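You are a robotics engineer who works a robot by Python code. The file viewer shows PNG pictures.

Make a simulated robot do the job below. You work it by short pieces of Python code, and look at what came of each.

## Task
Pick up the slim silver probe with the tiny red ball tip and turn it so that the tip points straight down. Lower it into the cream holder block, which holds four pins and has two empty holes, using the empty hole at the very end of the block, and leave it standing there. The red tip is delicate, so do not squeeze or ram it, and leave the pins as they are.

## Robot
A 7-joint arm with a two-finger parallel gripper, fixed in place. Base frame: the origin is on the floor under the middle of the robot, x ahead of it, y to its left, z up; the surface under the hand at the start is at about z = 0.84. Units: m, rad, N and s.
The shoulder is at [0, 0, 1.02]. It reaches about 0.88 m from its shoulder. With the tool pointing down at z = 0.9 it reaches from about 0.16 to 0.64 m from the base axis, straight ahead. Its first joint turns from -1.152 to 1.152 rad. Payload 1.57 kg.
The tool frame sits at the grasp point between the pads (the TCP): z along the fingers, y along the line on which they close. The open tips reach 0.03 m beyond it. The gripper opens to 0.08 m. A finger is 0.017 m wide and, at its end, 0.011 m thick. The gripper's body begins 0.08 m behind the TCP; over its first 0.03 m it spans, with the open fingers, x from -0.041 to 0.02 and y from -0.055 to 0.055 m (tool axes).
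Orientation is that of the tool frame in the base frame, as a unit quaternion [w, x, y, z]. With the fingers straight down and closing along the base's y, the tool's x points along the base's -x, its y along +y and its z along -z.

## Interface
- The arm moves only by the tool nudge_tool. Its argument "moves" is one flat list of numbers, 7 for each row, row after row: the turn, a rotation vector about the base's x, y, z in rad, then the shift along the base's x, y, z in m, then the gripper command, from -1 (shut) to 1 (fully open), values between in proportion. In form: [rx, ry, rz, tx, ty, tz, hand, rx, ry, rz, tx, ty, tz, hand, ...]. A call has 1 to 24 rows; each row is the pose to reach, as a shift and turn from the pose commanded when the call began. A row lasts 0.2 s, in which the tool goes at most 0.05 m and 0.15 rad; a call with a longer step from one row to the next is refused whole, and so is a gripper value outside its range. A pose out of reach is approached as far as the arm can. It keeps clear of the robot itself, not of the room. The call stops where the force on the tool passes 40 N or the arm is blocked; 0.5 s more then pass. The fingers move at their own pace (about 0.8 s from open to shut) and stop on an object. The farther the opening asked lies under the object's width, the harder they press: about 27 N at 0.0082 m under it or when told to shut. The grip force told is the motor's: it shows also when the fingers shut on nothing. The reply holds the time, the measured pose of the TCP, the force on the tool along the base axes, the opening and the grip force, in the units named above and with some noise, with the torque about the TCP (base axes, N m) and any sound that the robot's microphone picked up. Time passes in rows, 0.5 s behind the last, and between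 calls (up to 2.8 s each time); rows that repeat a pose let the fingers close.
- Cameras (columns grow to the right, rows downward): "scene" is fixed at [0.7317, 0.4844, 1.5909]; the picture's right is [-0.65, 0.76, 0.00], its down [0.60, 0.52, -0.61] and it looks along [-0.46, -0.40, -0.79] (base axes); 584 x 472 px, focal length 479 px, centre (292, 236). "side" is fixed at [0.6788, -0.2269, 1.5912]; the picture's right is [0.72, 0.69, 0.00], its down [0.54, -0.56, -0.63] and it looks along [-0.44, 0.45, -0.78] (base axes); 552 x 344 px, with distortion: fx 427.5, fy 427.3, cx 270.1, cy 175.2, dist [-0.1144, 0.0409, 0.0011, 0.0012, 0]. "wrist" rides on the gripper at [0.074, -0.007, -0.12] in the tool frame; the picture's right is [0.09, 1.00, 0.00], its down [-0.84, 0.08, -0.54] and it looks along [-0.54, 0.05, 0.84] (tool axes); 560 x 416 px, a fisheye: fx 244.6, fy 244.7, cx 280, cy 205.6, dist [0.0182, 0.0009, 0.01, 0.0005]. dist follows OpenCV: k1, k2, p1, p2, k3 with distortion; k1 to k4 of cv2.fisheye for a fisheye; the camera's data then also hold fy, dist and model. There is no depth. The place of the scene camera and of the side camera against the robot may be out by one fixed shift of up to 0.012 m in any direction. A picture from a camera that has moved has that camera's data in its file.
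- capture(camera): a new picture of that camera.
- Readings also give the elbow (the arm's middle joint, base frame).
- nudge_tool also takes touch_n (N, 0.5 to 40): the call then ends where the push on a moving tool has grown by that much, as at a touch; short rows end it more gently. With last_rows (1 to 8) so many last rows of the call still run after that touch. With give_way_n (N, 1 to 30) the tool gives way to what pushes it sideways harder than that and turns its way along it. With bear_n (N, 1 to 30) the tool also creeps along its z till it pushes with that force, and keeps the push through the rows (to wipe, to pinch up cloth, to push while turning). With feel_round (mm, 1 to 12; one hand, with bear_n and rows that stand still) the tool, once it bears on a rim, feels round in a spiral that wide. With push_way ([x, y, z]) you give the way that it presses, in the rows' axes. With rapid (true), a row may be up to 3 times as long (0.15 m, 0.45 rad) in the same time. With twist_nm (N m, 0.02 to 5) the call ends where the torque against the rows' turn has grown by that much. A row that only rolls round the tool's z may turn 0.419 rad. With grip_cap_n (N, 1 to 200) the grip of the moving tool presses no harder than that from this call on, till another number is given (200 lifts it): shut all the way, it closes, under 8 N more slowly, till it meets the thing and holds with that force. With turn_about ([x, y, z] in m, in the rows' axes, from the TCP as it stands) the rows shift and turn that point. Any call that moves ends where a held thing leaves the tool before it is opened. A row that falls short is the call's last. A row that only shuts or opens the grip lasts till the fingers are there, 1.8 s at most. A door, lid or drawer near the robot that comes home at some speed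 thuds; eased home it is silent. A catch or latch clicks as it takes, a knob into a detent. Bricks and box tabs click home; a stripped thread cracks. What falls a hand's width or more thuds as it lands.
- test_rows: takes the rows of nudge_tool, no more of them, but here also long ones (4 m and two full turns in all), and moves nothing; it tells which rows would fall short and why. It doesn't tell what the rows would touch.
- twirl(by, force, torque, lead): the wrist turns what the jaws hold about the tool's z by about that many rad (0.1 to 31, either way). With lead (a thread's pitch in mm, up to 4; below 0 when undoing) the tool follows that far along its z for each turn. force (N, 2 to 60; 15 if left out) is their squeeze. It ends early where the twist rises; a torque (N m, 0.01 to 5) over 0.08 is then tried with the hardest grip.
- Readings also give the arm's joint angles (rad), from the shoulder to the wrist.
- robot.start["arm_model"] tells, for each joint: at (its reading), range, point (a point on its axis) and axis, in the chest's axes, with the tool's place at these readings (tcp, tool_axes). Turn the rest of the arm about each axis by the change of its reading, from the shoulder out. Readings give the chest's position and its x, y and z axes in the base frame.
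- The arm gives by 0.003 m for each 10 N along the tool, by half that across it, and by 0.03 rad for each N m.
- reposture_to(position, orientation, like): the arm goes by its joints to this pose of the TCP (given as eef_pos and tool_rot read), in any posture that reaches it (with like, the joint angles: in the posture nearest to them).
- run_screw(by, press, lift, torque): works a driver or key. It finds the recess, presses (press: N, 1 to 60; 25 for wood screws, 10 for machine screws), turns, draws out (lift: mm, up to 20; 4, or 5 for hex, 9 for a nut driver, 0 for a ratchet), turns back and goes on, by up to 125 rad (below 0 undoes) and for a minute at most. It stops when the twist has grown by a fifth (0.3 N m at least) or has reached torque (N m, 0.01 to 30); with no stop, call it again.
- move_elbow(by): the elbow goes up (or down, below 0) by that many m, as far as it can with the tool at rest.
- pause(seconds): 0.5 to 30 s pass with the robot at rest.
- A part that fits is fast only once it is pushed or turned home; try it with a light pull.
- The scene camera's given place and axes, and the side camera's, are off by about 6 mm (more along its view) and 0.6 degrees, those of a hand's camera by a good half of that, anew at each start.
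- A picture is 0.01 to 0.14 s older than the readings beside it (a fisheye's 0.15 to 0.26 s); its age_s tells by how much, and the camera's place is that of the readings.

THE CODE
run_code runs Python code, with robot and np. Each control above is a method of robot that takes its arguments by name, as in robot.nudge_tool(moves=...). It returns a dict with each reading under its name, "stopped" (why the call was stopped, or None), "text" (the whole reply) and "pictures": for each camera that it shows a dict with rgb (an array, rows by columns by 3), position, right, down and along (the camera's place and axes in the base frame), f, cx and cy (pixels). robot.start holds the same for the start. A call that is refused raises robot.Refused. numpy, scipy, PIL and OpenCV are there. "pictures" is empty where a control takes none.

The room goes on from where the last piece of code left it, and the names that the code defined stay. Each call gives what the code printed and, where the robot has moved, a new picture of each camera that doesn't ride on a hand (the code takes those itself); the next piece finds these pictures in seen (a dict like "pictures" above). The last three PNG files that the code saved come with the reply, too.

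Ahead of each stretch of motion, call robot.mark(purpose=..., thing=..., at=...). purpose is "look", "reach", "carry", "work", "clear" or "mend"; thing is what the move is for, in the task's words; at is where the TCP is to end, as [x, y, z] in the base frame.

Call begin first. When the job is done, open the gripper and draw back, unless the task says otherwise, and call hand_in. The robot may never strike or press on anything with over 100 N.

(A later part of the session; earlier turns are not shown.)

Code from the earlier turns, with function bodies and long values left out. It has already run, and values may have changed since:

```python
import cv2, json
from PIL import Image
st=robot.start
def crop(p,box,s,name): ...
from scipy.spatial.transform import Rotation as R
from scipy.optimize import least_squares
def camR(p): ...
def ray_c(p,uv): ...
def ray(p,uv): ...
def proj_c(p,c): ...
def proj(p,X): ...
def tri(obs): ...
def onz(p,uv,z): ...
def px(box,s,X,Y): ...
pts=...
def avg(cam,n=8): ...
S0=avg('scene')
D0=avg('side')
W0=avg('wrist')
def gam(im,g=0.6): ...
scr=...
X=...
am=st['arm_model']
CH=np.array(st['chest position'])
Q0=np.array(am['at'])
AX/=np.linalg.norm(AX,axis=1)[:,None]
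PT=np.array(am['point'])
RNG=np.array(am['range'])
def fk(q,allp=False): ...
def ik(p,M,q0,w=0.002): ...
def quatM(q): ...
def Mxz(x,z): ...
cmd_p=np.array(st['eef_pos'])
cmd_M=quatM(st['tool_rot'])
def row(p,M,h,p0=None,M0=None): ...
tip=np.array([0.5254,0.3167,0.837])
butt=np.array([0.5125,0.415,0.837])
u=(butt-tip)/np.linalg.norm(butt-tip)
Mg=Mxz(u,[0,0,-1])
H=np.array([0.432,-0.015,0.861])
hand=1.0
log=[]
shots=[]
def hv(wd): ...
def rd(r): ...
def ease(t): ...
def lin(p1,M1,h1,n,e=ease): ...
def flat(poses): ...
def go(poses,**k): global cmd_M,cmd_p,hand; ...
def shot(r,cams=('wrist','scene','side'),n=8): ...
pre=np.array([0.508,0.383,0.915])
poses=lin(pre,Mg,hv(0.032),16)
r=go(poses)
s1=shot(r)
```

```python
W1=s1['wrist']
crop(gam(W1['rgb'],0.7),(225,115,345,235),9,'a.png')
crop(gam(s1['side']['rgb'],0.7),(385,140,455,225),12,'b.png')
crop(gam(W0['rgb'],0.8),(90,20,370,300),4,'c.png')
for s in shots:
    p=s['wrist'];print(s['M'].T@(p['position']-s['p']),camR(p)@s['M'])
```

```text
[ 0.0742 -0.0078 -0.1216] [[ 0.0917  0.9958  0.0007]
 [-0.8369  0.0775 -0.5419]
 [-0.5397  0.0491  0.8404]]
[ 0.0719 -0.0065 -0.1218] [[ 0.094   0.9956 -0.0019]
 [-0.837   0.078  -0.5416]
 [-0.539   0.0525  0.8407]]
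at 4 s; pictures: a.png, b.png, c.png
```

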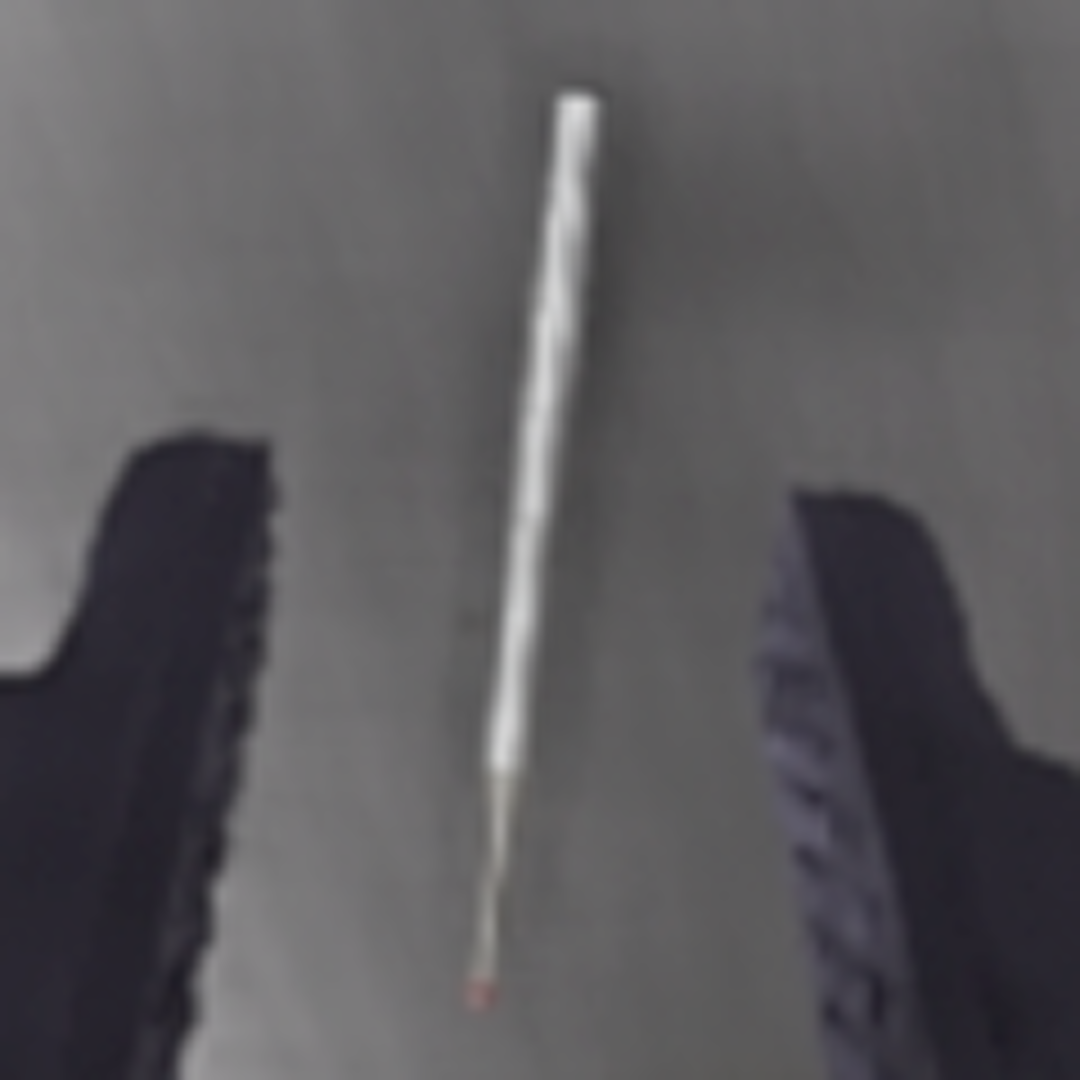

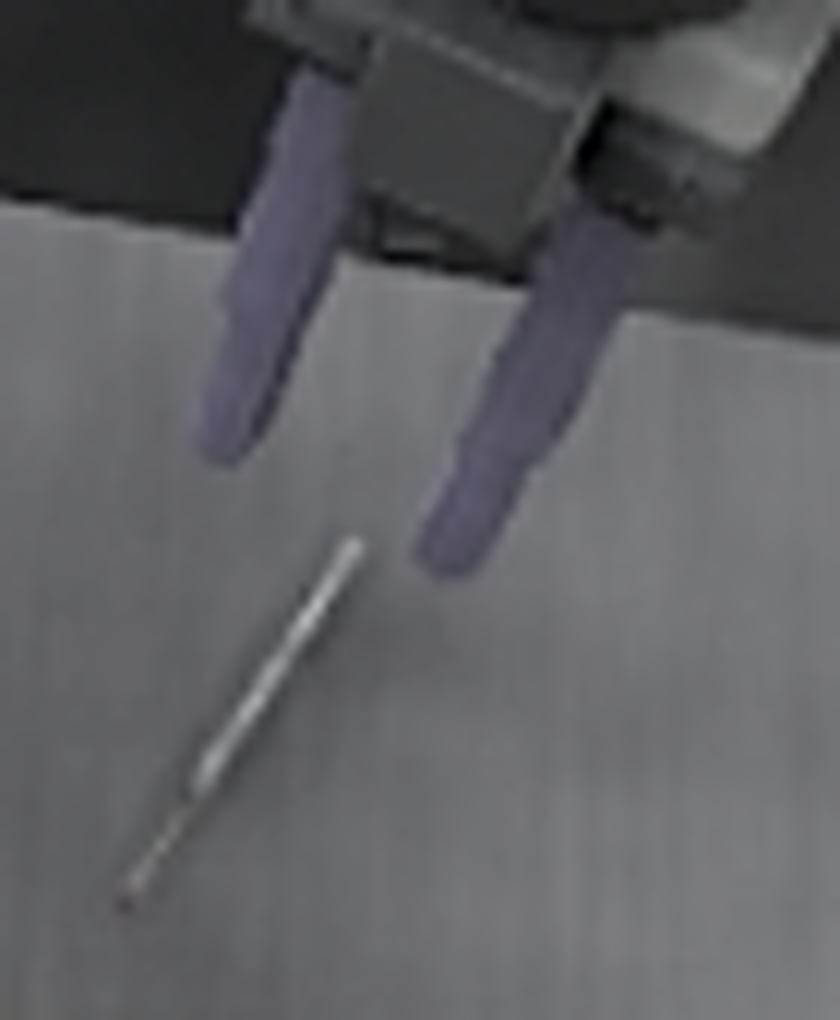

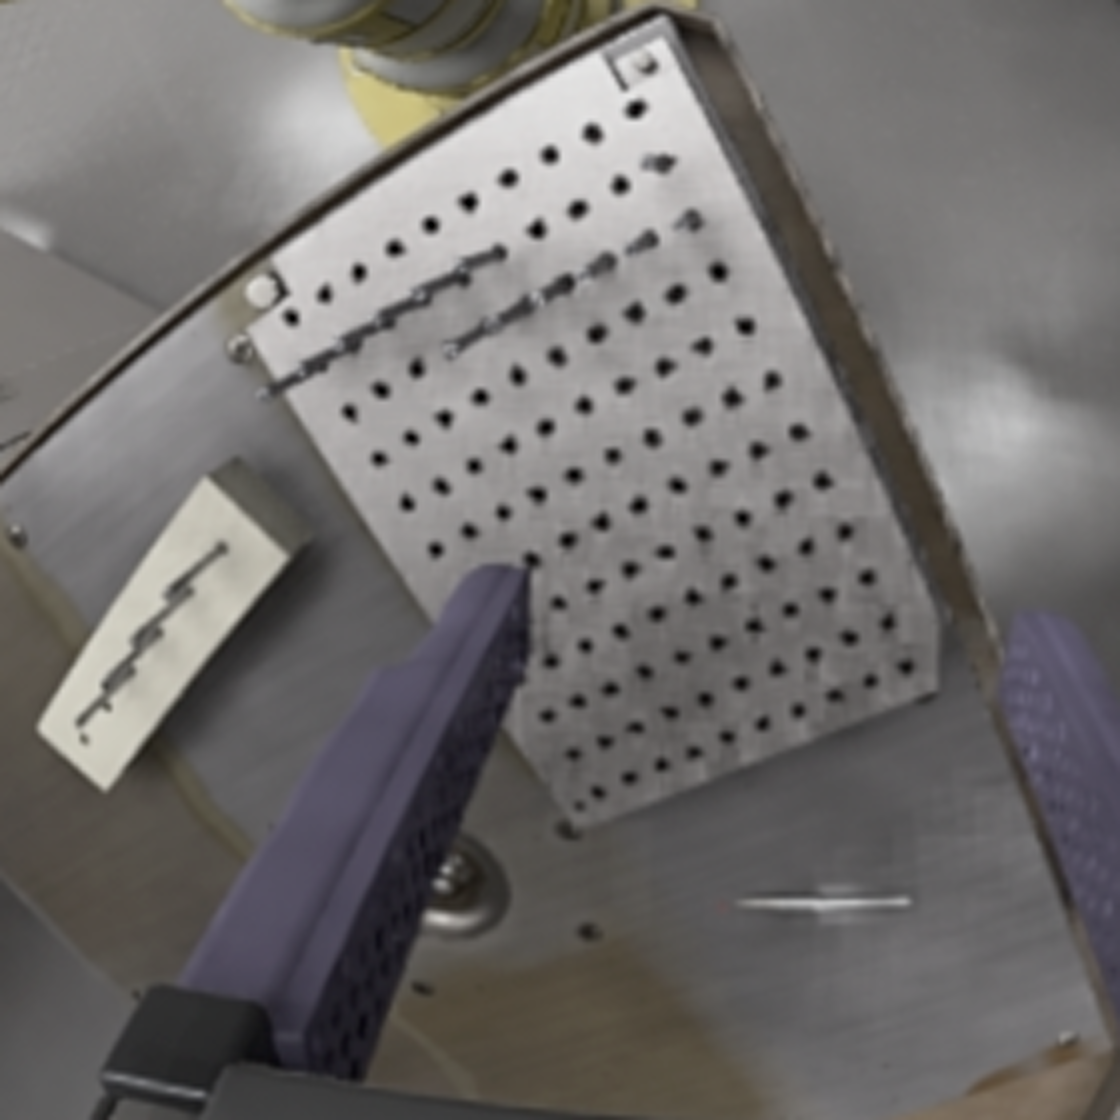

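```python
for i in range(3):
    c=robot.capture(camera='wrist');p=c['pictures']['wrist'];print(c['text'],c['taken'],p['position'],p['right'],p['along'],p['age_s'])
print(W1['position'],W1['sd'])
a,b=fk(r['joint angles']);print(a,b,s1['M'])
a,b=fk(st['joint angles']);print(a,b)
print(cmd_p,cmd_M)
```

```text
taken  [0.4917 0.4537 1.0355] [ 0.9746  0.2239 -0.0013] [ 0.1206 -0.53   -0.8394] 0.223
taken  [0.4917 0.4537 1.0355] [ 0.9746  0.2239 -0.0013] [ 0.1206 -0.53   -0.8394] 0.223
taken  [0.4917 0.4537 1.0355] [ 0.9746  0.2239 -0.0013] [ 0.1206 -0.53   -0.8394] 0.223
[0.4917 0.4537 1.0355] 3.543578633244178
[0.5077 0.383  0.9143] [[-0.1326  0.9912  0.0001]
 [ 0.9912  0.1326 -0.0025]
 [-0.0024 -0.0003 -1.    ]] [[-0.1313  0.9913 -0.0026]
 [ 0.9913  0.1312 -0.003 ]
 [-0.0026 -0.003  -1.    ]]
[0.2457 0.3096 1.1025] [[-1.      0.0002 -0.0003]
 [ 0.0002  1.     -0.0004]
 [ 0.0003 -0.0004 -1.    ]]
[0.508 0.383 0.915] [[-0.1301  0.9915  0.    ]
 [ 0.9915  0.1301  0.    ]
 [ 0.      0.     -1.    ]]
at 4 s; pictures: none, as the robot has not moved
```

```python
from scipy import ndimage as ndi
def gray(p): return p['rgbf'].mean(2)
def blob(p,uv,rad=3.0,sign=1):
    g=gray(p);uv=np.array(uv,float)
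    for it in range(4):
        x0,y0=int(uv[0]),int(uv[1]);k=int(rad+3)
        if x0-k<0 or y0-k<0 or x0+k+1>g.shape[1] or y0+k+1>g.shape[0]: return None,0
        yy,xx=np.mgrid[y0-k:y0+k+1,x0-k:x0+k+1];pa=g[y0-k:y0+k+1,x0-k:x0+k+1]
        d=np.hypot(xx+.5-uv[0],yy+.5-uv[1])
        bg=np.median(pa[(d>rad)&(d<rad+1.5)])
        wv=np.clip(sign*(bg-pa),0,None)*(d<=rad); mx=wv.max()
        wv=np.clip(wv-0.15*mx,0,None)
        if wv.sum()<=0: return None,0
        uv=np.array([((xx+.5)*wv).sum(),((yy+.5)*wv).sum()])/wv.sum()
    return uv,mx/bg
cs={(0,0):(291,317),(9,0):(636,108),(0,11):(598,792),(9,11):(906,666)}
Xs={k:onz(W0,px((90,20),4,*v),0.877) for k,v in cs.items()}
print(Xs)
A=np.array([[1,*k] for k in Xs]);G=np.linalg.lstsq(A,np.array(list(Xs.values())),rcond=None)[0];print(G,np.linalg.norm(G[1:],axis=1))
# hand-picked anchors per picture to seed the matching
anch={'W0':(W0,{k:px((90,20),4,*v) for k,v in cs.items()}),
      'S0':(S0,{(0,11):(621/2,646/2),(9,11):(791/2,672/2)}),
      'W1':(W1,{(9,11):(180/2,298/2),(0,11):(349/2,548/2)}),
      'D0':(D0,{(0,11):(691/2,402/2),(9,11):(700/2,293/2)})}
ims=[]
grid={}
for n,(p,an) in anch.items():
    off=np.mean([onz(p,v,0.877)-np.array([1,*k])@G for k,v in an.items()],0);print(n,off,[onz(p,v,0.877)-np.array([1,*k])@G for k,v in an.items()])
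    o={}
    for i in range(10):
        for j in range(3,12) if n!='W0' else [0]+list(range(3,12)):
            uv=proj(p,np.array([1,i,j])@G+off)
            b,c=blob(p,uv,3.0 if n!='W1' else (4.5 if i>5 else 3.2))
            if b is not None and c>0.35 and np.linalg.norm(b-uv)<2.5:o[(i,j)]=b
    grid[n]=o;print(n,len(o))
    im=cv2.resize(p['rgb'],None,fx=4,fy=4,interpolation=cv2.INTER_CUBIC)
    for b in o.values(): cv2.circle(im,(int(b[0]*4),int(b[1]*4)),2,(255,0,0),-1)
    c=np.mean(list(o.values()),0)*4;x0=int(max(0,c[0]-350));y0=int(max(0,c[1]-400))
    ims.append(im[y0:y0+800,x0:x0+700])
Image.fromarray(np.vstack([np.hstack(ims[:2]),np.hstack(ims[2:])])).save('a.png')
```

```text
{(0, 0): array([0.2259, 0.1325, 0.877 ]), (9, 0): array([0.151 , 0.2584, 0.877 ]), (0, 11): array([0.4287, 0.2533, 0.877 ]), (9, 11): array([0.3538, 0.378 , 0.877 ])}
[[ 0.2259  0.1328  0.877 ]
 [-0.0083  0.0139 -0.    ]
 [ 0.0184  0.0109 -0.    ]] [0.0162 0.0214]
W0 [-0. -0. -0.] [array([ 0.    , -0.0003, -0.    ]), array([-0.    ,  0.0003, -0.    ]), array([-0.    ,  0.0003, -0.    ]), array([ 0.    , -0.0003,  0.    ])]
W0 95
S0 [0.0037 0.0085 0.    ] [array([ 0.0024,  0.0116, -0.    ]), array([0.005 , 0.0055, 0.    ])]
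S0 90
W1 [-0.0037 -0.0068  0.    ] [array([-0.0042, -0.0057,  0.    ]), array([-0.0031, -0.0078, -0.    ])]
W1 90
D0 [ 0.0032 -0.0046  0.    ] [array([ 0.0088, -0.0062, -0.    ]), array([-0.0023, -0.0029,  0.    ])]
D0 23
at 4 s; pictures: a.png
```

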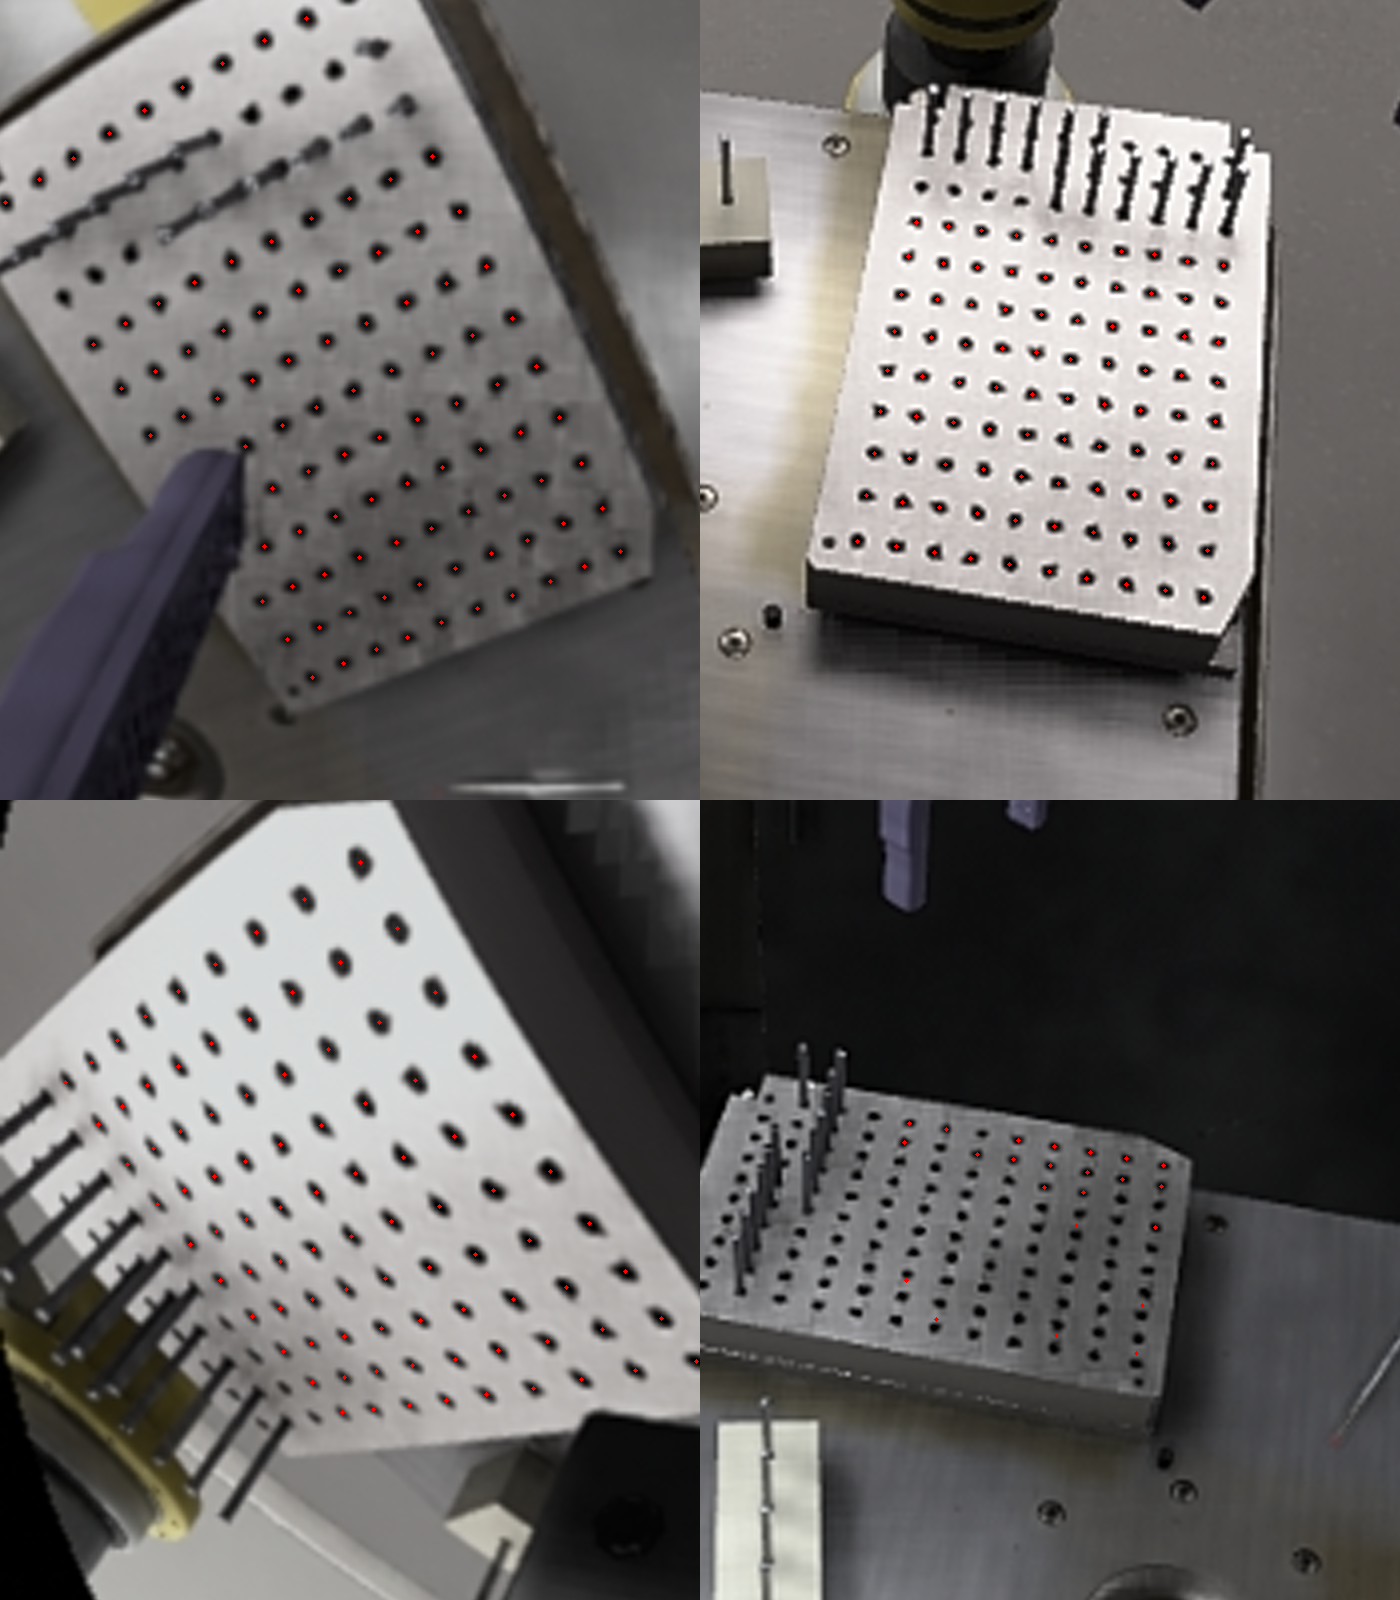

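```python
def match(p,Gm,rows,rad,tol=2.0,off=0):
    o={}
    for i in range(10):
        for j in rows:
            uv=proj(p,np.array([1,i,j])@Gm+off);b,c=blob(p,uv,rad)
            if b is not None and c>0.35 and np.linalg.norm(b-uv)<tol:o[(i,j)]=b
    return o
off=onz(D0,(700/2,293/2),0.877)-np.array([1,9,11])@G
o=match(D0,G,range(4,12),2.4,2.2,off);print(len(o))
A=np.array([[1,*k] for k in o]);Gd=np.linalg.lstsq(A,np.array([onz(D0,v,0.877) for v in o.values()]),rcond=None)[0]
grid['D0']=match(D0,Gd,range(4,12),2.4,1.5);print(len(grid['D0']),Gd)
CAM={'S':S0,'D':D0,'W0':W0,'W1':W1}
GO={'S':grid['S0'],'D':grid['D0'],'W0':grid['W0'],'W1':grid['W1']}
OBS=[] # (point, cam, uv, sigma)
for k,(a,b) in scr.items():
    OBS+=[(k,'S',np.array(a)/2,0.6),(k,'D',np.array(b)/2,0.6)]
for k in('h1','h2'):
    for c,(p,uv) in zip('SD',pts[k]):
        b,_=blob(CAM[c],uv,2.8);print(k,c,uv,b);OBS.append((k,c,b,0.2))
for k in('c1','c2','c3','c4','p3top','p6top','h3'):
    for c,(p,uv) in zip('SD',pts[k]): OBS.append((k,c,np.array(uv),0.5))
for k in('tip','butt'):
    for c,(p,uv) in zip(['S','D','W0'],pts[k]): OBS.append((k,c,np.array(uv),0.5))
OBS+=[('tip','W1',np.array(px((225,115),9,481,992)),0.3),('butt','W1',np.array(px((225,115),9,579,95)),0.5),
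      ('s9','W1',np.array((290,237))/2,0.8),('s8','W1',np.array((580,548))/2,0.8),
      ('s8','W0',np.array(px((90,20),4,589,932)),0.8),
      ('h1','W0',np.array(px((90,20),4,85,739)),0.4),('c1','W0',np.array(px((90,20),4,37,728)),0.6),('c2','W0',np.array(px((90,20),4,105,792)),0.6),
      ('c3','W0',np.array(px((90,20),4,289,555)),0.6),('c4','W0',np.array(px((90,20),4,207,476)),0.6),
      ('s10','W1',np.array((914,58))/2,0.8),('s10','D',np.array((969,364))/2,0.6),('s11','W1',np.array((918,423))/2,0.8),('s11','D',np.array((984,508))/2,0.6)]
TOOL={'W0':shots[0],'W1':shots[1]}
# nominal mount: mean over shots
def mount():
    c=np.mean([s['M'].T@(s['wrist']['position']-s['p']) for s in TOOL.values()],0)
    Rm=R.from_matrix([camR(s['wrist'])@s['M'] for s in TOOL.values()]).mean().as_matrix();return c,Rm
def projv(p,Rc,pos,X):
    return np.array([proj_c(p,c) for c in (np.atleast_2d(X)-pos)@Rc.T])
FT=[(np.array([0.0085,-0.0161,0.03]),px((225,115),9,272,441)),(np.array([0.0085,0.0161,0.03]),px((225,115),9,790,488))]
def BA(verbose=True,extra=None):
    names=sorted({o[0] for o in OBS});wn=list(TOOL)
    X0=np.array([tri([(CAM[o[1]],o[2]) for o in OBS if o[0]==n])[0] for n in names])
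    mc,mR=mount()
    n0=3+6+6+6+6*len(wn)
    def unpack(x):
        C={}
        for c,i in(('S',3),('D',9)):
            C[c]=(camR(CAM[c])@R.from_rotvec(x[i+3:i+6]).as_matrix(),CAM[c]['position']+x[:3]+x[i:i+3])
        c_=mc+x[15:18];R_=mR@R.from_rotvec(x[18:21]).as_matrix();T={}
        for k,n in enumerate(wn):
            s=TOOL[n];i=21+6*k
            M2=camR(s['wrist']).T@mR; p2=s['wrist']['position']-M2@mc
            Mm=R.from_matrix([M2,s['M']]).mean().as_matrix();pm=(p2+s['p'])/2
            M=R.from_rotvec(x[i+3:i+6]).as_matrix()@Mm;p=pm+x[i:i+3]
            C[n]=(R_@M.T,p+M@c_);T[n]=(p,M)
        g=x[n0:n0+6];Gm=np.array([g[:3],g[4]*np.array([-np.sin(g[3]),np.cos(g[3]),0]),g[5]*np.array([np.cos(g[3]),np.sin(g[3]),0])])
        return C,T,(c_,R_),Gm,dict(zip(names,x[n0+6:].reshape(-1,3)))
    def f(x,det=False):
        C,T,(c_,R_),Gm,X=unpack(x)
        r=[x[:3]/0.006,x[3:6]/0.004,x[6:9]/0.007,x[9:12]/0.004,x[12:15]/0.007,x[15:18]/0.0025,x[18:21]/0.004]
        for k in range(len(wn)): r+=[x[21+6*k:24+6*k]/0.0006,x[24+6*k:27+6*k]/0.0015]
        for c,o in GO.items():
            e=projv(CAM[c],*C[c],np.array([[1,*k] for k in o])@Gm)-np.array(list(o.values()));r.append(e.ravel()/0.35)
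            if det: print(c,'grid rms',np.sqrt((e**2).mean()))
        for n,c,uv,sg in OBS:
            e=projv(CAM[c],*C[c],X[n])[0]-uv;r.append(e/sg)
            if det and np.abs(e/sg).max()>1.5: print(n,c,e)
        for Xt,uv in FT:
            e=projv(W0,R_,c_,Xt)[0]-uv;r.append(e/1.0)
            if det: print('finger',e)
        if extra: r+=extra(C,T,X,det)
        return np.concatenate(r)
    x0=np.r_[np.zeros(n0),G[0],np.arctan2(G[2,1],G[2,0]),0.0162,0.0214,X0.ravel()]
    s=least_squares(f,x0,loss='soft_l1',x_scale=0.001)
    if verbose: f(s.x,True);print(s.x[:n0].reshape(-1,3))
    C,T,mt,Gm,X=unpack(s.x)
    cal={c:dict(CAM[c],position=C[c][1],right=C[c][0][0],down=C[c][0][1],along=C[c][0][2]) for c in C}
    return cal,T,mt,Gm,X
cal,T,mt,Gm,X=BA()
print(Gm,mt)
for k,v in X.items():print(k,v)
```

```text
0
Traceback (most recent call last):
  File "code11", line 11, in <module>
    A=np.array([[1,*k] for k in o]);Gd=np.linalg.lstsq(A,np.array([onz(D0,v,0.877) for v in o.values()]),rcond=None)[0]
                                       ~~~~~~~~~~~~~~~^^^^^^^^^^^^^^^^^^^^^^^^^^^^^^^^^^^^^^^^^^^^^^^^^^^^^^^^^^^^^^
numpy.linalg.LinAlgError: 1-dimensional array given. Array must be two-dimensional
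at 4 s; pictures: none, as the robot has not moved
```

```python
print(grid['D0'][(9,11)])
off=onz(D0,grid['D0'][(9,11)],0.877)-np.array([1,9,11])@G
o=match(D0,G,range(4,12),2.4,2.2,off);print(len(o))
A=np.array([[1,*k] for k in o]);Gd=np.linalg.lstsq(A,np.array([onz(D0,v,0.877) for v in o.values()]),rcond=None)[0]
grid['D0']=match(D0,Gd,range(4,12),2.4,1.5);print(len(grid['D0']),Gd)
CAM={'S':S0,'D':D0,'W0':W0,'W1':W1}
GO={'S':grid['S0'],'D':grid['D0'],'W0':grid['W0'],'W1':grid['W1']}
OBS=[] # (point, cam, uv, sigma)
for k,(a,b) in scr.items():
    OBS+=[(k,'S',np.array(a)/2,0.6),(k,'D',np.array(b)/2,0.6)]
for k in('h1','h2'):
    for c,(p,uv) in zip('SD',pts[k]):
        b,_=blob(CAM[c],uv,2.8);print(k,c,uv,b);OBS.append((k,c,b,0.2))
for k in('c1','c2','c3','c4','p3top','p6top','h3'):
    for c,(p,uv) in zip('SD',pts[k]): OBS.append((k,c,np.array(uv),0.5))
for k in('tip','butt'):
    for c,(p,uv) in zip(['S','D','W0'],pts[k]): OBS.append((k,c,np.array(uv),0.5))
OBS+=[('tip','W1',np.array(px((225,115),9,481,992)),0.3),('butt','W1',np.array(px((225,115),9,579,95)),0.5),
      ('s9','W1',np.array((290,237))/2,0.8),('s8','W1',np.array((580,548))/2,0.8),
      ('s8','W0',np.array(px((90,20),4,589,932)),0.8),
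      ('h1','W0',np.array(px((90,20),4,85,739)),0.4),('c1','W0',np.array(px((90,20),4,37,728)),0.6),('c2','W0',np.array(px((90,20),4,105,792)),0.6),
      ('c3','W0',np.array(px((90,20),4,289,555)),0.6),('c4','W0',np.array(px((90,20),4,207,476)),0.6),
      ('s10','W1',np.array((914,58))/2,0.8),('s10','D',np.array((969,364))/2,0.6),('s11','W1',np.array((918,423))/2,0.8),('s11','D',np.array((984,508))/2,0.6)]
TOOL={'W0':shots[0],'W1':shots[1]}
def mount():
    c=np.mean([s['M'].T@(s['wrist']['position']-s['p']) for s in TOOL.values()],0)
    Rm=R.from_matrix([camR(s['wrist'])@s['M'] for s in TOOL.values()]).mean().as_matrix();return c,Rm
def projv(p,Rc,pos,X):
    c=(np.atleast_2d(X)-pos)@Rc.T
    return proj_c(p,c.T).T
FT=[(np.array([0.0085,-0.0161,0.03]),px((225,115),9,272,441)),(np.array([0.0085,0.0161,0.03]),px((225,115),9,790,488))]
def BA(verbose=True,extra=None):
    names=sorted({o[0] for o in OBS});wn=list(TOOL)
    X0=np.array([tri([(CAM[o[1]],o[2]) for o in OBS if o[0]==n])[0] for n in names])
    mc,mR=mount()
    n0=3+6+6+6+6*len(wn)
    base={}
    for n in wn:
        s=TOOL[n];M2=camR(s['wrist']).T@mR; p2=s['wrist']['position']-M2@mc
        base[n]=((p2+s['p'])/2,R.from_matrix([M2,s['M']]).mean().as_matrix())
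    CR={c:camR(CAM[c]) for c in 'SD'}
    def unpack(x):
        C={}
        for c,i in(('S',3),('D',9)):
            C[c]=(CR[c]@R.from_rotvec(x[i+3:i+6]).as_matrix(),CAM[c]['position']+x[:3]+x[i:i+3])
        c_=mc+x[15:18];R_=mR@R.from_rotvec(x[18:21]).as_matrix();T={}
        for k,n in enumerate(wn):
            i=21+6*k;pm,Mm=base[n]
            M=R.from_rotvec(x[i+3:i+6]).as_matrix()@Mm;p=pm+x[i:i+3]
            C[n]=(R_@M.T,p+M@c_);T[n]=(p,M)
        g=x[n0:n0+6];Gm=np.array([g[:3],g[4]*np.array([-np.sin(g[3]),np.cos(g[3]),0]),g[5]*np.array([np.cos(g[3]),np.sin(g[3]),0])])
        return C,T,(c_,R_),Gm,dict(zip(names,x[n0+6:].reshape(-1,3)))
    def f(x,det=False):
        C,T,(c_,R_),Gm,X=unpack(x)
        r=[x[:3]/0.006,x[3:6]/0.004,x[6:9]/0.007,x[9:12]/0.004,x[12:15]/0.007,x[15:18]/0.0025,x[18:21]/0.004]
        for k in range(len(wn)): r+=[x[21+6*k:24+6*k]/0.0006,x[24+6*k:27+6*k]/0.0015]
        for c,o in GO.items():
            e=projv(CAM[c],*C[c],np.array([[1,*k] for k in o])@Gm)-np.array(list(o.values()));r.append(e.ravel()/0.35)
            if det: print(c,'grid rms',np.sqrt((e**2).mean()))
        for n,c,uv,sg in OBS:
            e=projv(CAM[c],*C[c],X[n])[0]-uv;r.append(e/sg)
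            if det and np.abs(e/sg).max()>1.5: print(n,c,e)
        for Xt,uv in FT:
            e=projv(W0,R_,c_,Xt)[0]-uv;r.append(e/1.0)
            if det: print('finger',e)
        if extra: r+=extra(C,T,X,det)
        return np.concatenate(r)
    x0=np.r_[np.zeros(n0),G[0],np.arctan2(G[2,1],G[2,0]),0.0162,0.0214,X0.ravel()]
    s=least_squares(f,x0,loss='soft_l1',x_scale=0.001,max_nfev=60)
    if verbose: f(s.x,True);print(s.x[:n0].reshape(-1,3))
    C,T,mt,Gm,X=unpack(s.x)
    cal={c:dict(CAM[c],position=C[c][1],right=C[c][0][0],down=C[c][0][1],along=C[c][0][2]) for c in C}
    return cal,T,mt,Gm,X
cal,T,mt,Gm,X=BA()
print(Gm,mt)
for k,v in X.items():print(k,v)
```

```text
[352.4521 146.4929]
80
80 [[ 0.2299  0.1373  0.877 ]
 [-0.0082  0.0137 -0.    ]
 [ 0.0181  0.0109 -0.    ]]
h1 S (197.5, 240.875) [197.5202 240.9222]
h1 D (253.44444444444446, 289.0) [253.4212 289.1083]
h2 S (213.375, 240.0) [213.4744 240.0888]
h2 D (253.44444444444446, 273.6666666666667) [253.4516 273.7034]
S grid rms 0.16882951857884412
D grid rms 0.14011095517891284
W0 grid rms 0.20785753652806277
W1 grid rms 0.17559216651615733
finger [4.2611 0.5653]
finger [-5.001  -0.4538]
[[-0.0061 -0.0041  0.0032]
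 [-0.0014 -0.0017  0.0025]
 [ 0.0003  0.0015 -0.0062]
 [-0.0006  0.0001 -0.0009]
 [ 0.0007  0.0013  0.0027]
 [ 0.0001 -0.0008  0.0028]
 [-0.0039 -0.0005 -0.0011]
 [ 0.     -0.0001 -0.0001]
 [ 0.     -0.0001 -0.0001]
 [ 0.      0.0001  0.    ]
 [ 0.0001  0.0004 -0.0001]]
[[ 0.2258  0.1336  0.8795]
 [-0.0082  0.0137  0.    ]
 [ 0.0181  0.0108  0.    ]] (array([ 0.0731, -0.008 , -0.1189]), array([[ 0.0917,  0.9958,  0.0033],
       [-0.8373,  0.0789, -0.541 ],
       [-0.539 ,  0.0469,  0.841 ]]))
butt [0.5072 0.4091 0.8434]
c1 [ 0.4258 -0.0523  0.8688]
c2 [ 0.4618 -0.017   0.8694]
c3 [0.3267 0.1175 0.869 ]
c4 [0.2913 0.0823 0.8691]
h1 [ 0.4294 -0.0207  0.8691]
h2 [0.408  0.0007 0.8692]
h3 [0.387  0.0216 0.8696]
p3top [0.3871 0.0223 0.9174]
p6top [0.3232 0.0855 0.9175]
s1 [ 0.3306 -0.0591  0.8389]
s10 [0.6212 0.5348 0.8392]
s11 [0.7187 0.371  0.8399]
s2 [0.2447 0.0882 0.8412]
s3 [0.4993 0.0709 0.8399]
s4 [0.4382 0.1743 0.8408]
s5 [0.5699 0.0799 0.8387]
s6 [0.4792 0.2308 0.8395]
s7 [0.6115 0.1375 0.8381]
s8 [0.5499 0.241  0.8398]
s9 [0.3836 0.3932 0.84  ]
tip [0.5203 0.3117 0.8427]
at 4 s; pictures: none, as the robot has not moved
```

```python
def overlay(p,box,s,lines,g=0.6,col=(255,0,0)):
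    x0,y0,x1,y1=box
    im=cv2.resize(np.ascontiguousarray(gam(p['rgb'],g)[y0:y1,x0:x1]),None,fx=s,fy=s,interpolation=cv2.INTER_CUBIC)
    for L in lines:
        L=np.array(L,float)
        if L.ndim==1:
            q=(proj(p,L)-[x0,y0])*s;cv2.circle(im,(int(q[0]),int(q[1])),3,(0,255,0),-1);continue
        for a,b in zip(L[:-1],L[1:]):
            q=np.array([(proj(p,a+(b-a)*t)-[x0,y0])*s for t in np.linspace(0,1,10)])
            cv2.polylines(im,[np.round(q).astype(np.int32)],False,col,1)
    return im
def fing(p,M,wd):
    return [[p+M@np.array(v) for v in[(0.0085,sg*wd/2,-0.08),(0.0085,sg*wd/2,0.03),(-0.0085,sg*wd/2,0.03),(-0.0085,sg*wd/2,-0.08)]] for sg in(-1,1)]+[[p+M@np.array(v) for v in[(0.0085,sg*wd/2,0.03),(0.0085,sg*(wd/2+0.011),0.03),(-0.0085,sg*(wd/2+0.011),0.03),(-0.0085,sg*wd/2,0.03)]] for sg in(-1,1)]
Image.fromarray(overlay(cal['W1'],(180,140,400,320),5,fing(*T['W1'],0.0322),0.5)).save('a.png')
Image.fromarray(overlay(cal['W0'],(120,140,450,320),4,fing(*T['W0'],0.08),0.6)).save('b.png')
a=overlay(cal['S'],(375,110,500,230),6,fing(*T['W0'],0.08));b=overlay(cal['D'],(265,10,345,100),8,fing(*T['W0'],0.08))
c=overlay(dict(cal['D'],rgb=s1['side']['rgb']),(395,145,445,205),12,fing(*T['W1'],0.0322))
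Image.fromarray(np.hstack([a,b,c])).save('c.png')
```

```text
at 4 s; pictures: a.png, b.png, c.png
```

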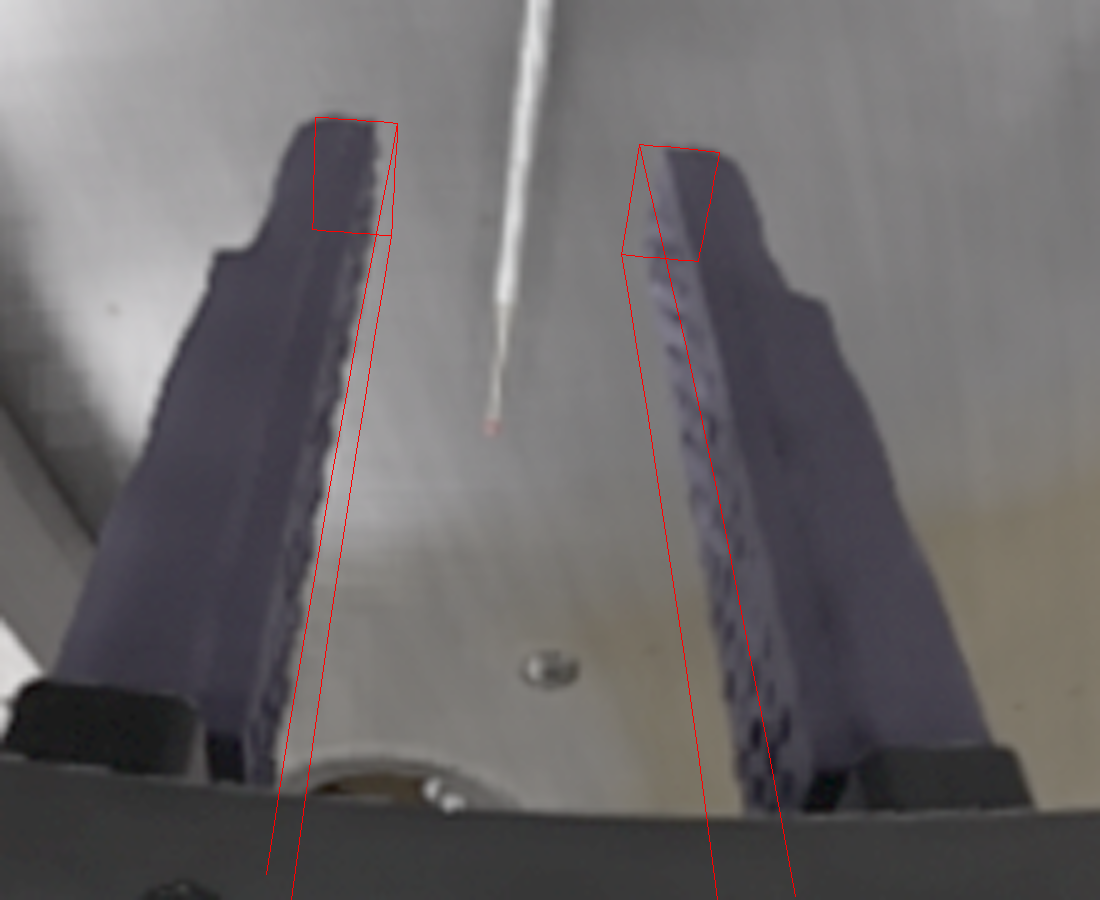

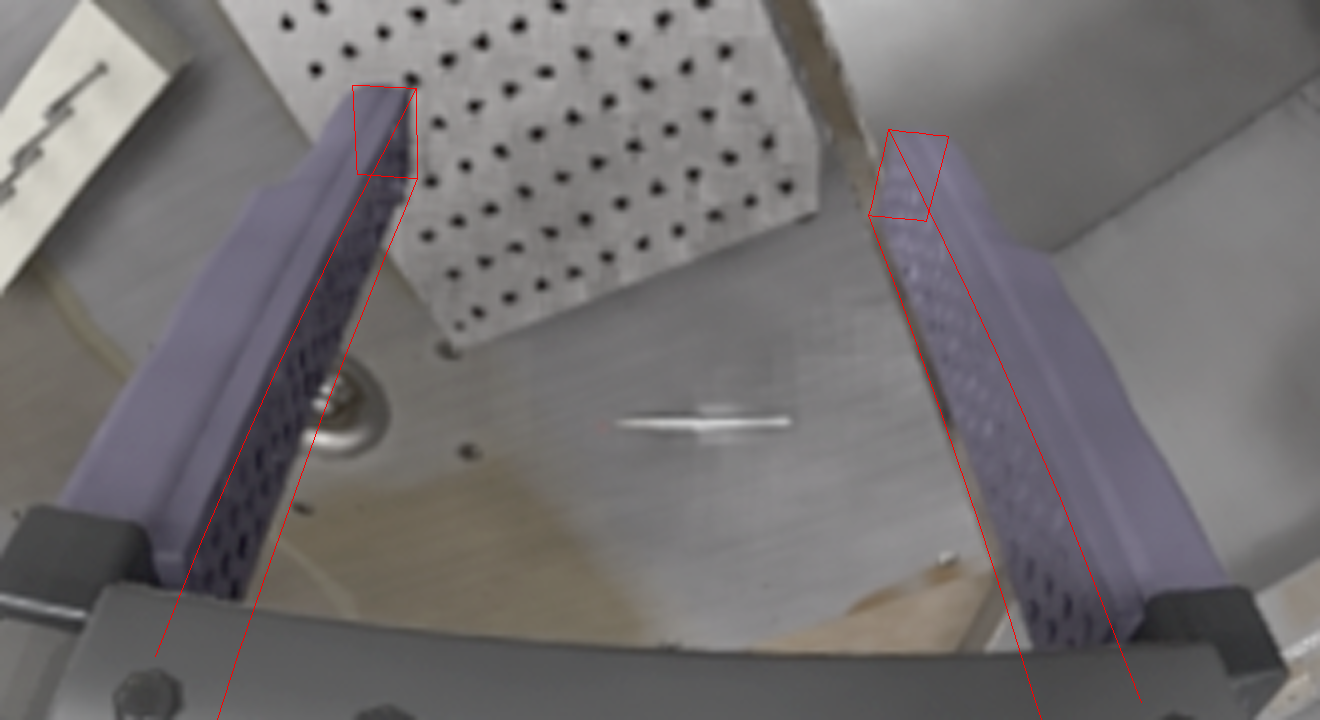

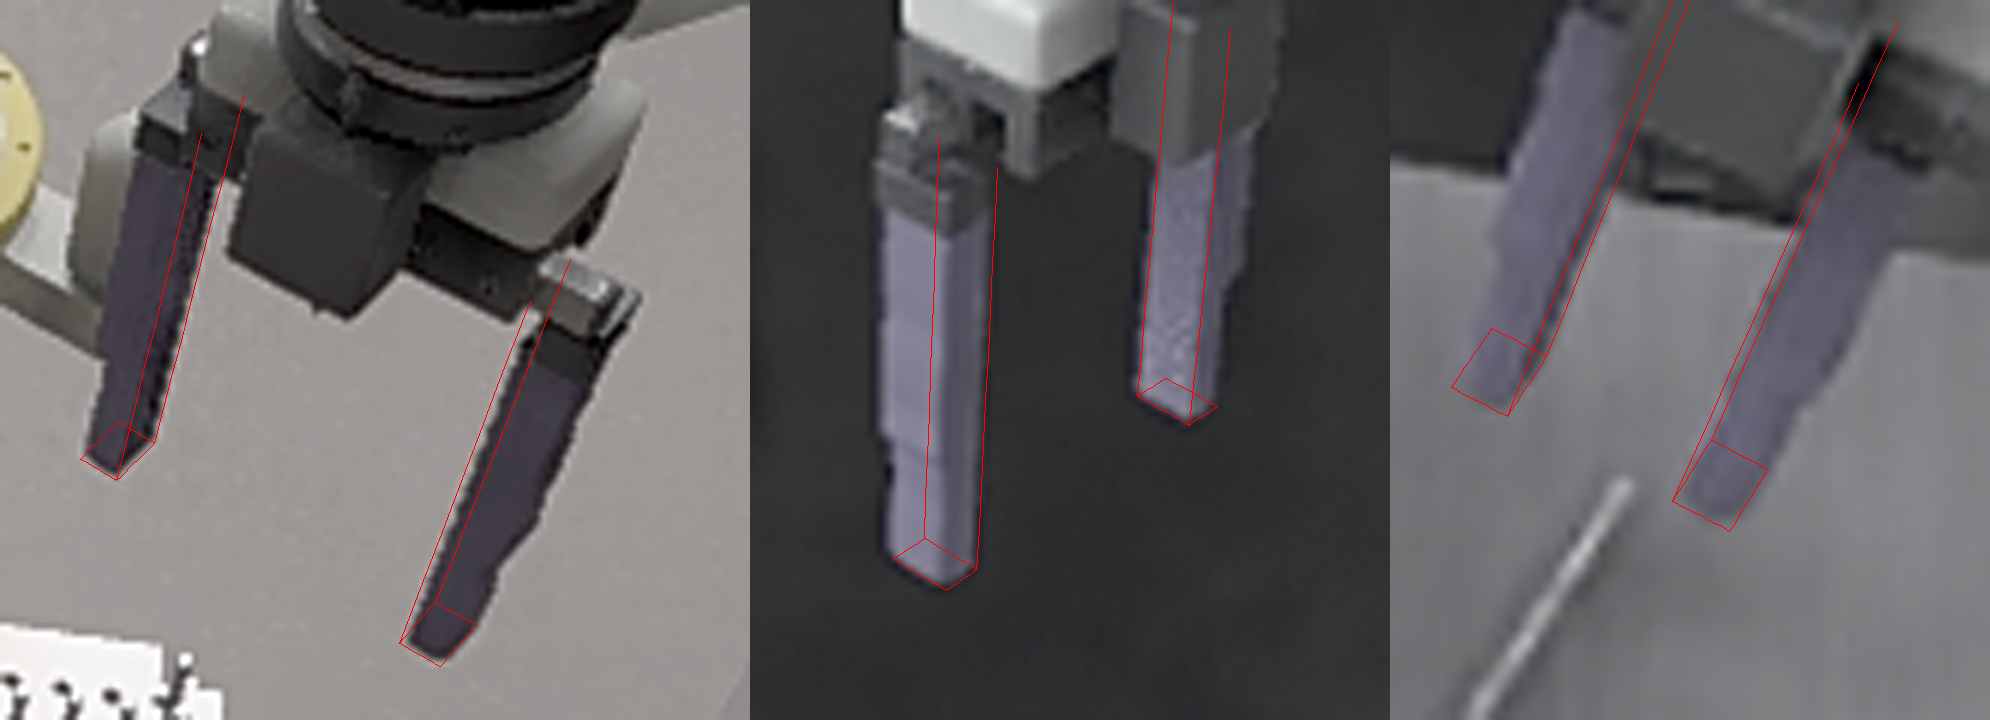

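```python
print(T['W1'])
tip=X['tip'].copy();butt=X['butt'].copy();u=butt-tip;u[2]=0;u/=np.linalg.norm(u)
Mg=Mxz(u,[0,0,-1]);g=tip+u*0.075;g[2]=0.876;g[0]+=0.0004
print(g,u)
poses=lin(g,Mg,hv(0.016),9,e=lambda t:1-(1-t)**1.5)
poses+=[(g-[0,0,0.001*i],Mg,hv(0.016)) for i in range(1,9)]
robot.mark(purpose='reach',thing='silver probe',at=[float(g[0]),float(g[1]),0.8705])
r=go(poses,touch_n=2.0)
print(r['text'])
s2=shot(r)
crop(gam(s2['wrist']['rgb'],0.6),(200,110,370,280),6,'a.png')
crop(gam(s2['side']['rgb'],0.7),(380,150,450,225),12,'b.png')
```

```text
(array([0.5078, 0.3825, 0.914 ]), array([[-0.1317,  0.9913, -0.0024],
       [ 0.9913,  0.1317, -0.0026],
       [-0.0023, -0.0028, -1.    ]]))
[0.5107 0.386  0.876 ] [-0.1336  0.991   0.    ]
t 8.0 p [0.5102, 0.3877, 0.8698] q [0.0, 0.659, 0.752, 0.002] F [-1.0, -0.1, -0.6] T [0.0, 0.01, -0.01] w 0.0163 0.1 J [-0.649, 1.154, 0.033, 0.642, 0.0, 1.309, 2.087] stopped stopped in row 17: the force on the tool changed by as much as was asked; the commanded pose now lies on the row's line, as far along as the tool got
time_s: 8.0
eef_pos: [0.5102, 0.3877, 0.8698]
tool_rot: [0.0, 0.659, 0.752, 0.002]
ft_force: [-1.0, -0.1, -0.6]
wrist_torque: [0.0, 0.01, -0.01]
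gripper_width: 0.0163
grasp_force: 0.1
joint angles: [-0.649, 1.154, 0.033, 0.642, 0.0, 1.309, 2.087]
elbow: [0.2814, 0.2134, 1.1379]
joints allow a turn about the tool's z of: [0.873, -5.061]
chest position: [-0.0001, -0.0007, 1.0199]
chest axes: [[1.0, 0.0, 0.0], [0.0, 1.0, 0.0], [0.0, 0.0, 1.0]]
stopped in row 17: the force on the tool changed by as much as was asked; the commanded pose now lies on the row's line, as far along as the tool got
at 8 s; pictures: scene, side, a.png, b.png
```

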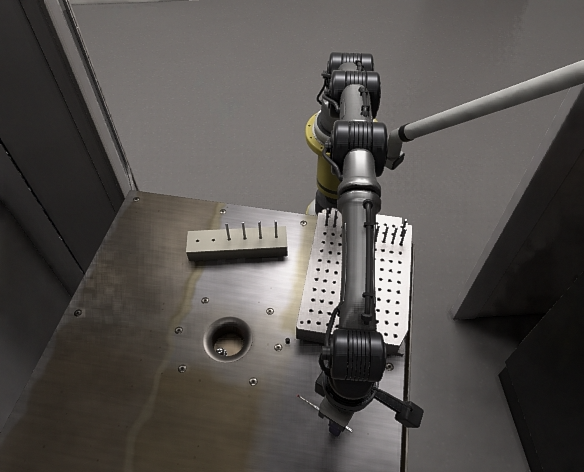

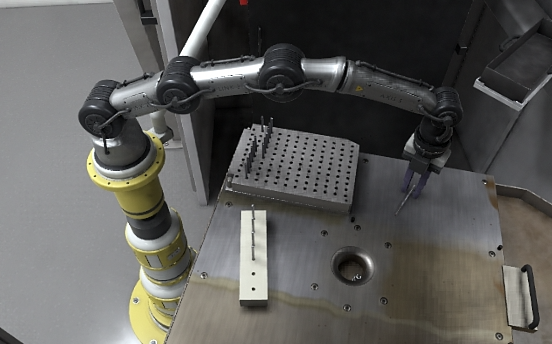

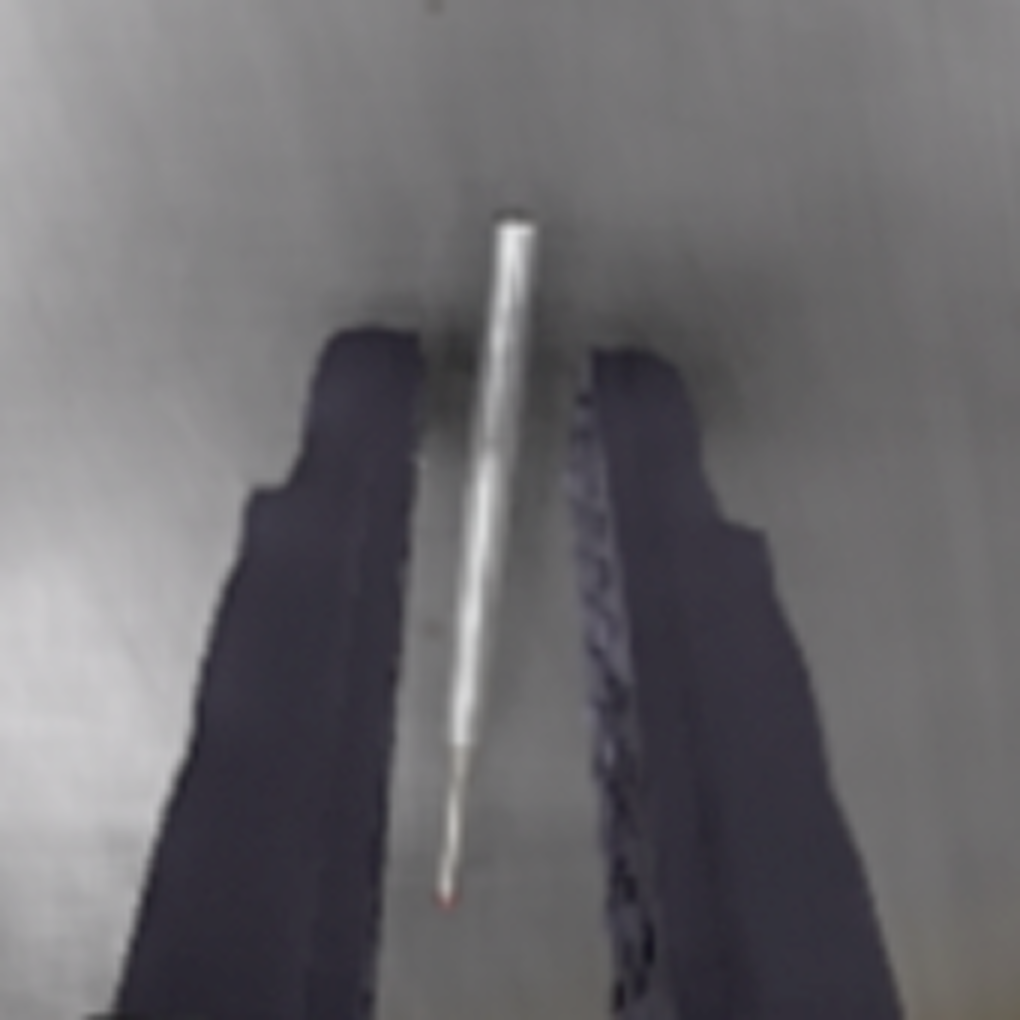

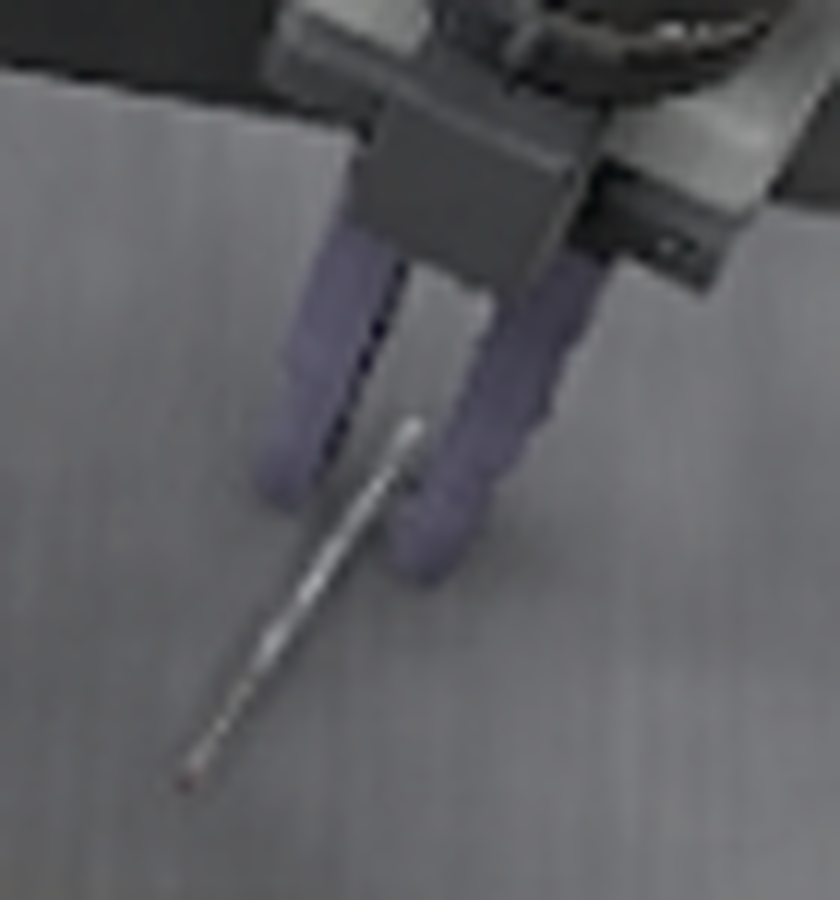

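```python
W2=avg('wrist');print(W2['position'],s2['wrist']['position'],np.abs(W2['rgbf']-s2['wrist']['rgbf']).mean())
s2['wrist']=W2
cmd_p=np.array([g[0],g[1],0.8703])
robot.mark(purpose='reach',thing='silver probe',at=[float(g[0]),float(g[1]),0.8703])
r=go([(cmd_p.copy(),Mg,-1.0)]*3,grip_cap_n=8)
print(r['text'])
s3=shot(r)
a=cv2.resize(gam(W2['rgb'],0.6)[130:280,235:330],None,fx=8,fy=8,interpolation=cv2.INTER_CUBIC)
b=cv2.resize(gam(s3['wrist']['rgb'],0.6)[130:280,235:330],None,fx=8,fy=8,interpolation=cv2.INTER_CUBIC)
Image.fromarray(np.hstack([a,b])).save('a.png')
crop(gam(s3['side']['rgb'],0.7),(380,150,450,225),12,'b.png')
```

```text
[0.4917 0.4567 0.9916] [0.4917 0.4567 0.9916] 2.132354266826923
t 9.6 p [0.5102, 0.3877, 0.8697] q [0.0, 0.659, 0.752, 0.002] F [0.0, -0.3, 0.1] T [0.04, -0.03, -0.01] w 0.004 8.8 J [-0.649, 1.154, 0.033, 0.642, 0.0, 1.309, 2.087] stopped None
time_s: 9.6
eef_pos: [0.5102, 0.3877, 0.8697]
tool_rot: [0.0, 0.659, 0.752, 0.002]
ft_force: [0.0, -0.3, 0.1]
mean force: [-0.12, -0.13, 0.14]
wrist_torque: [0.04, -0.03, -0.01]
gripper_width: 0.004
grasp_force: 8.8
joint angles: [-0.649, 1.154, 0.033, 0.642, 0.0, 1.309, 2.087]
elbow: [0.2814, 0.2134, 1.1379]
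joints allow a turn about the tool's z of: [0.873, -5.061]
chest position: [-0.0001, -0.0007, 1.0199]
chest axes: [[1.0, 0.0, 0.0], [0.0, 1.0, 0.0], [0.0, 0.0, 1.0]]
at 10 s; pictures: scene, side, a.png, b.png
```

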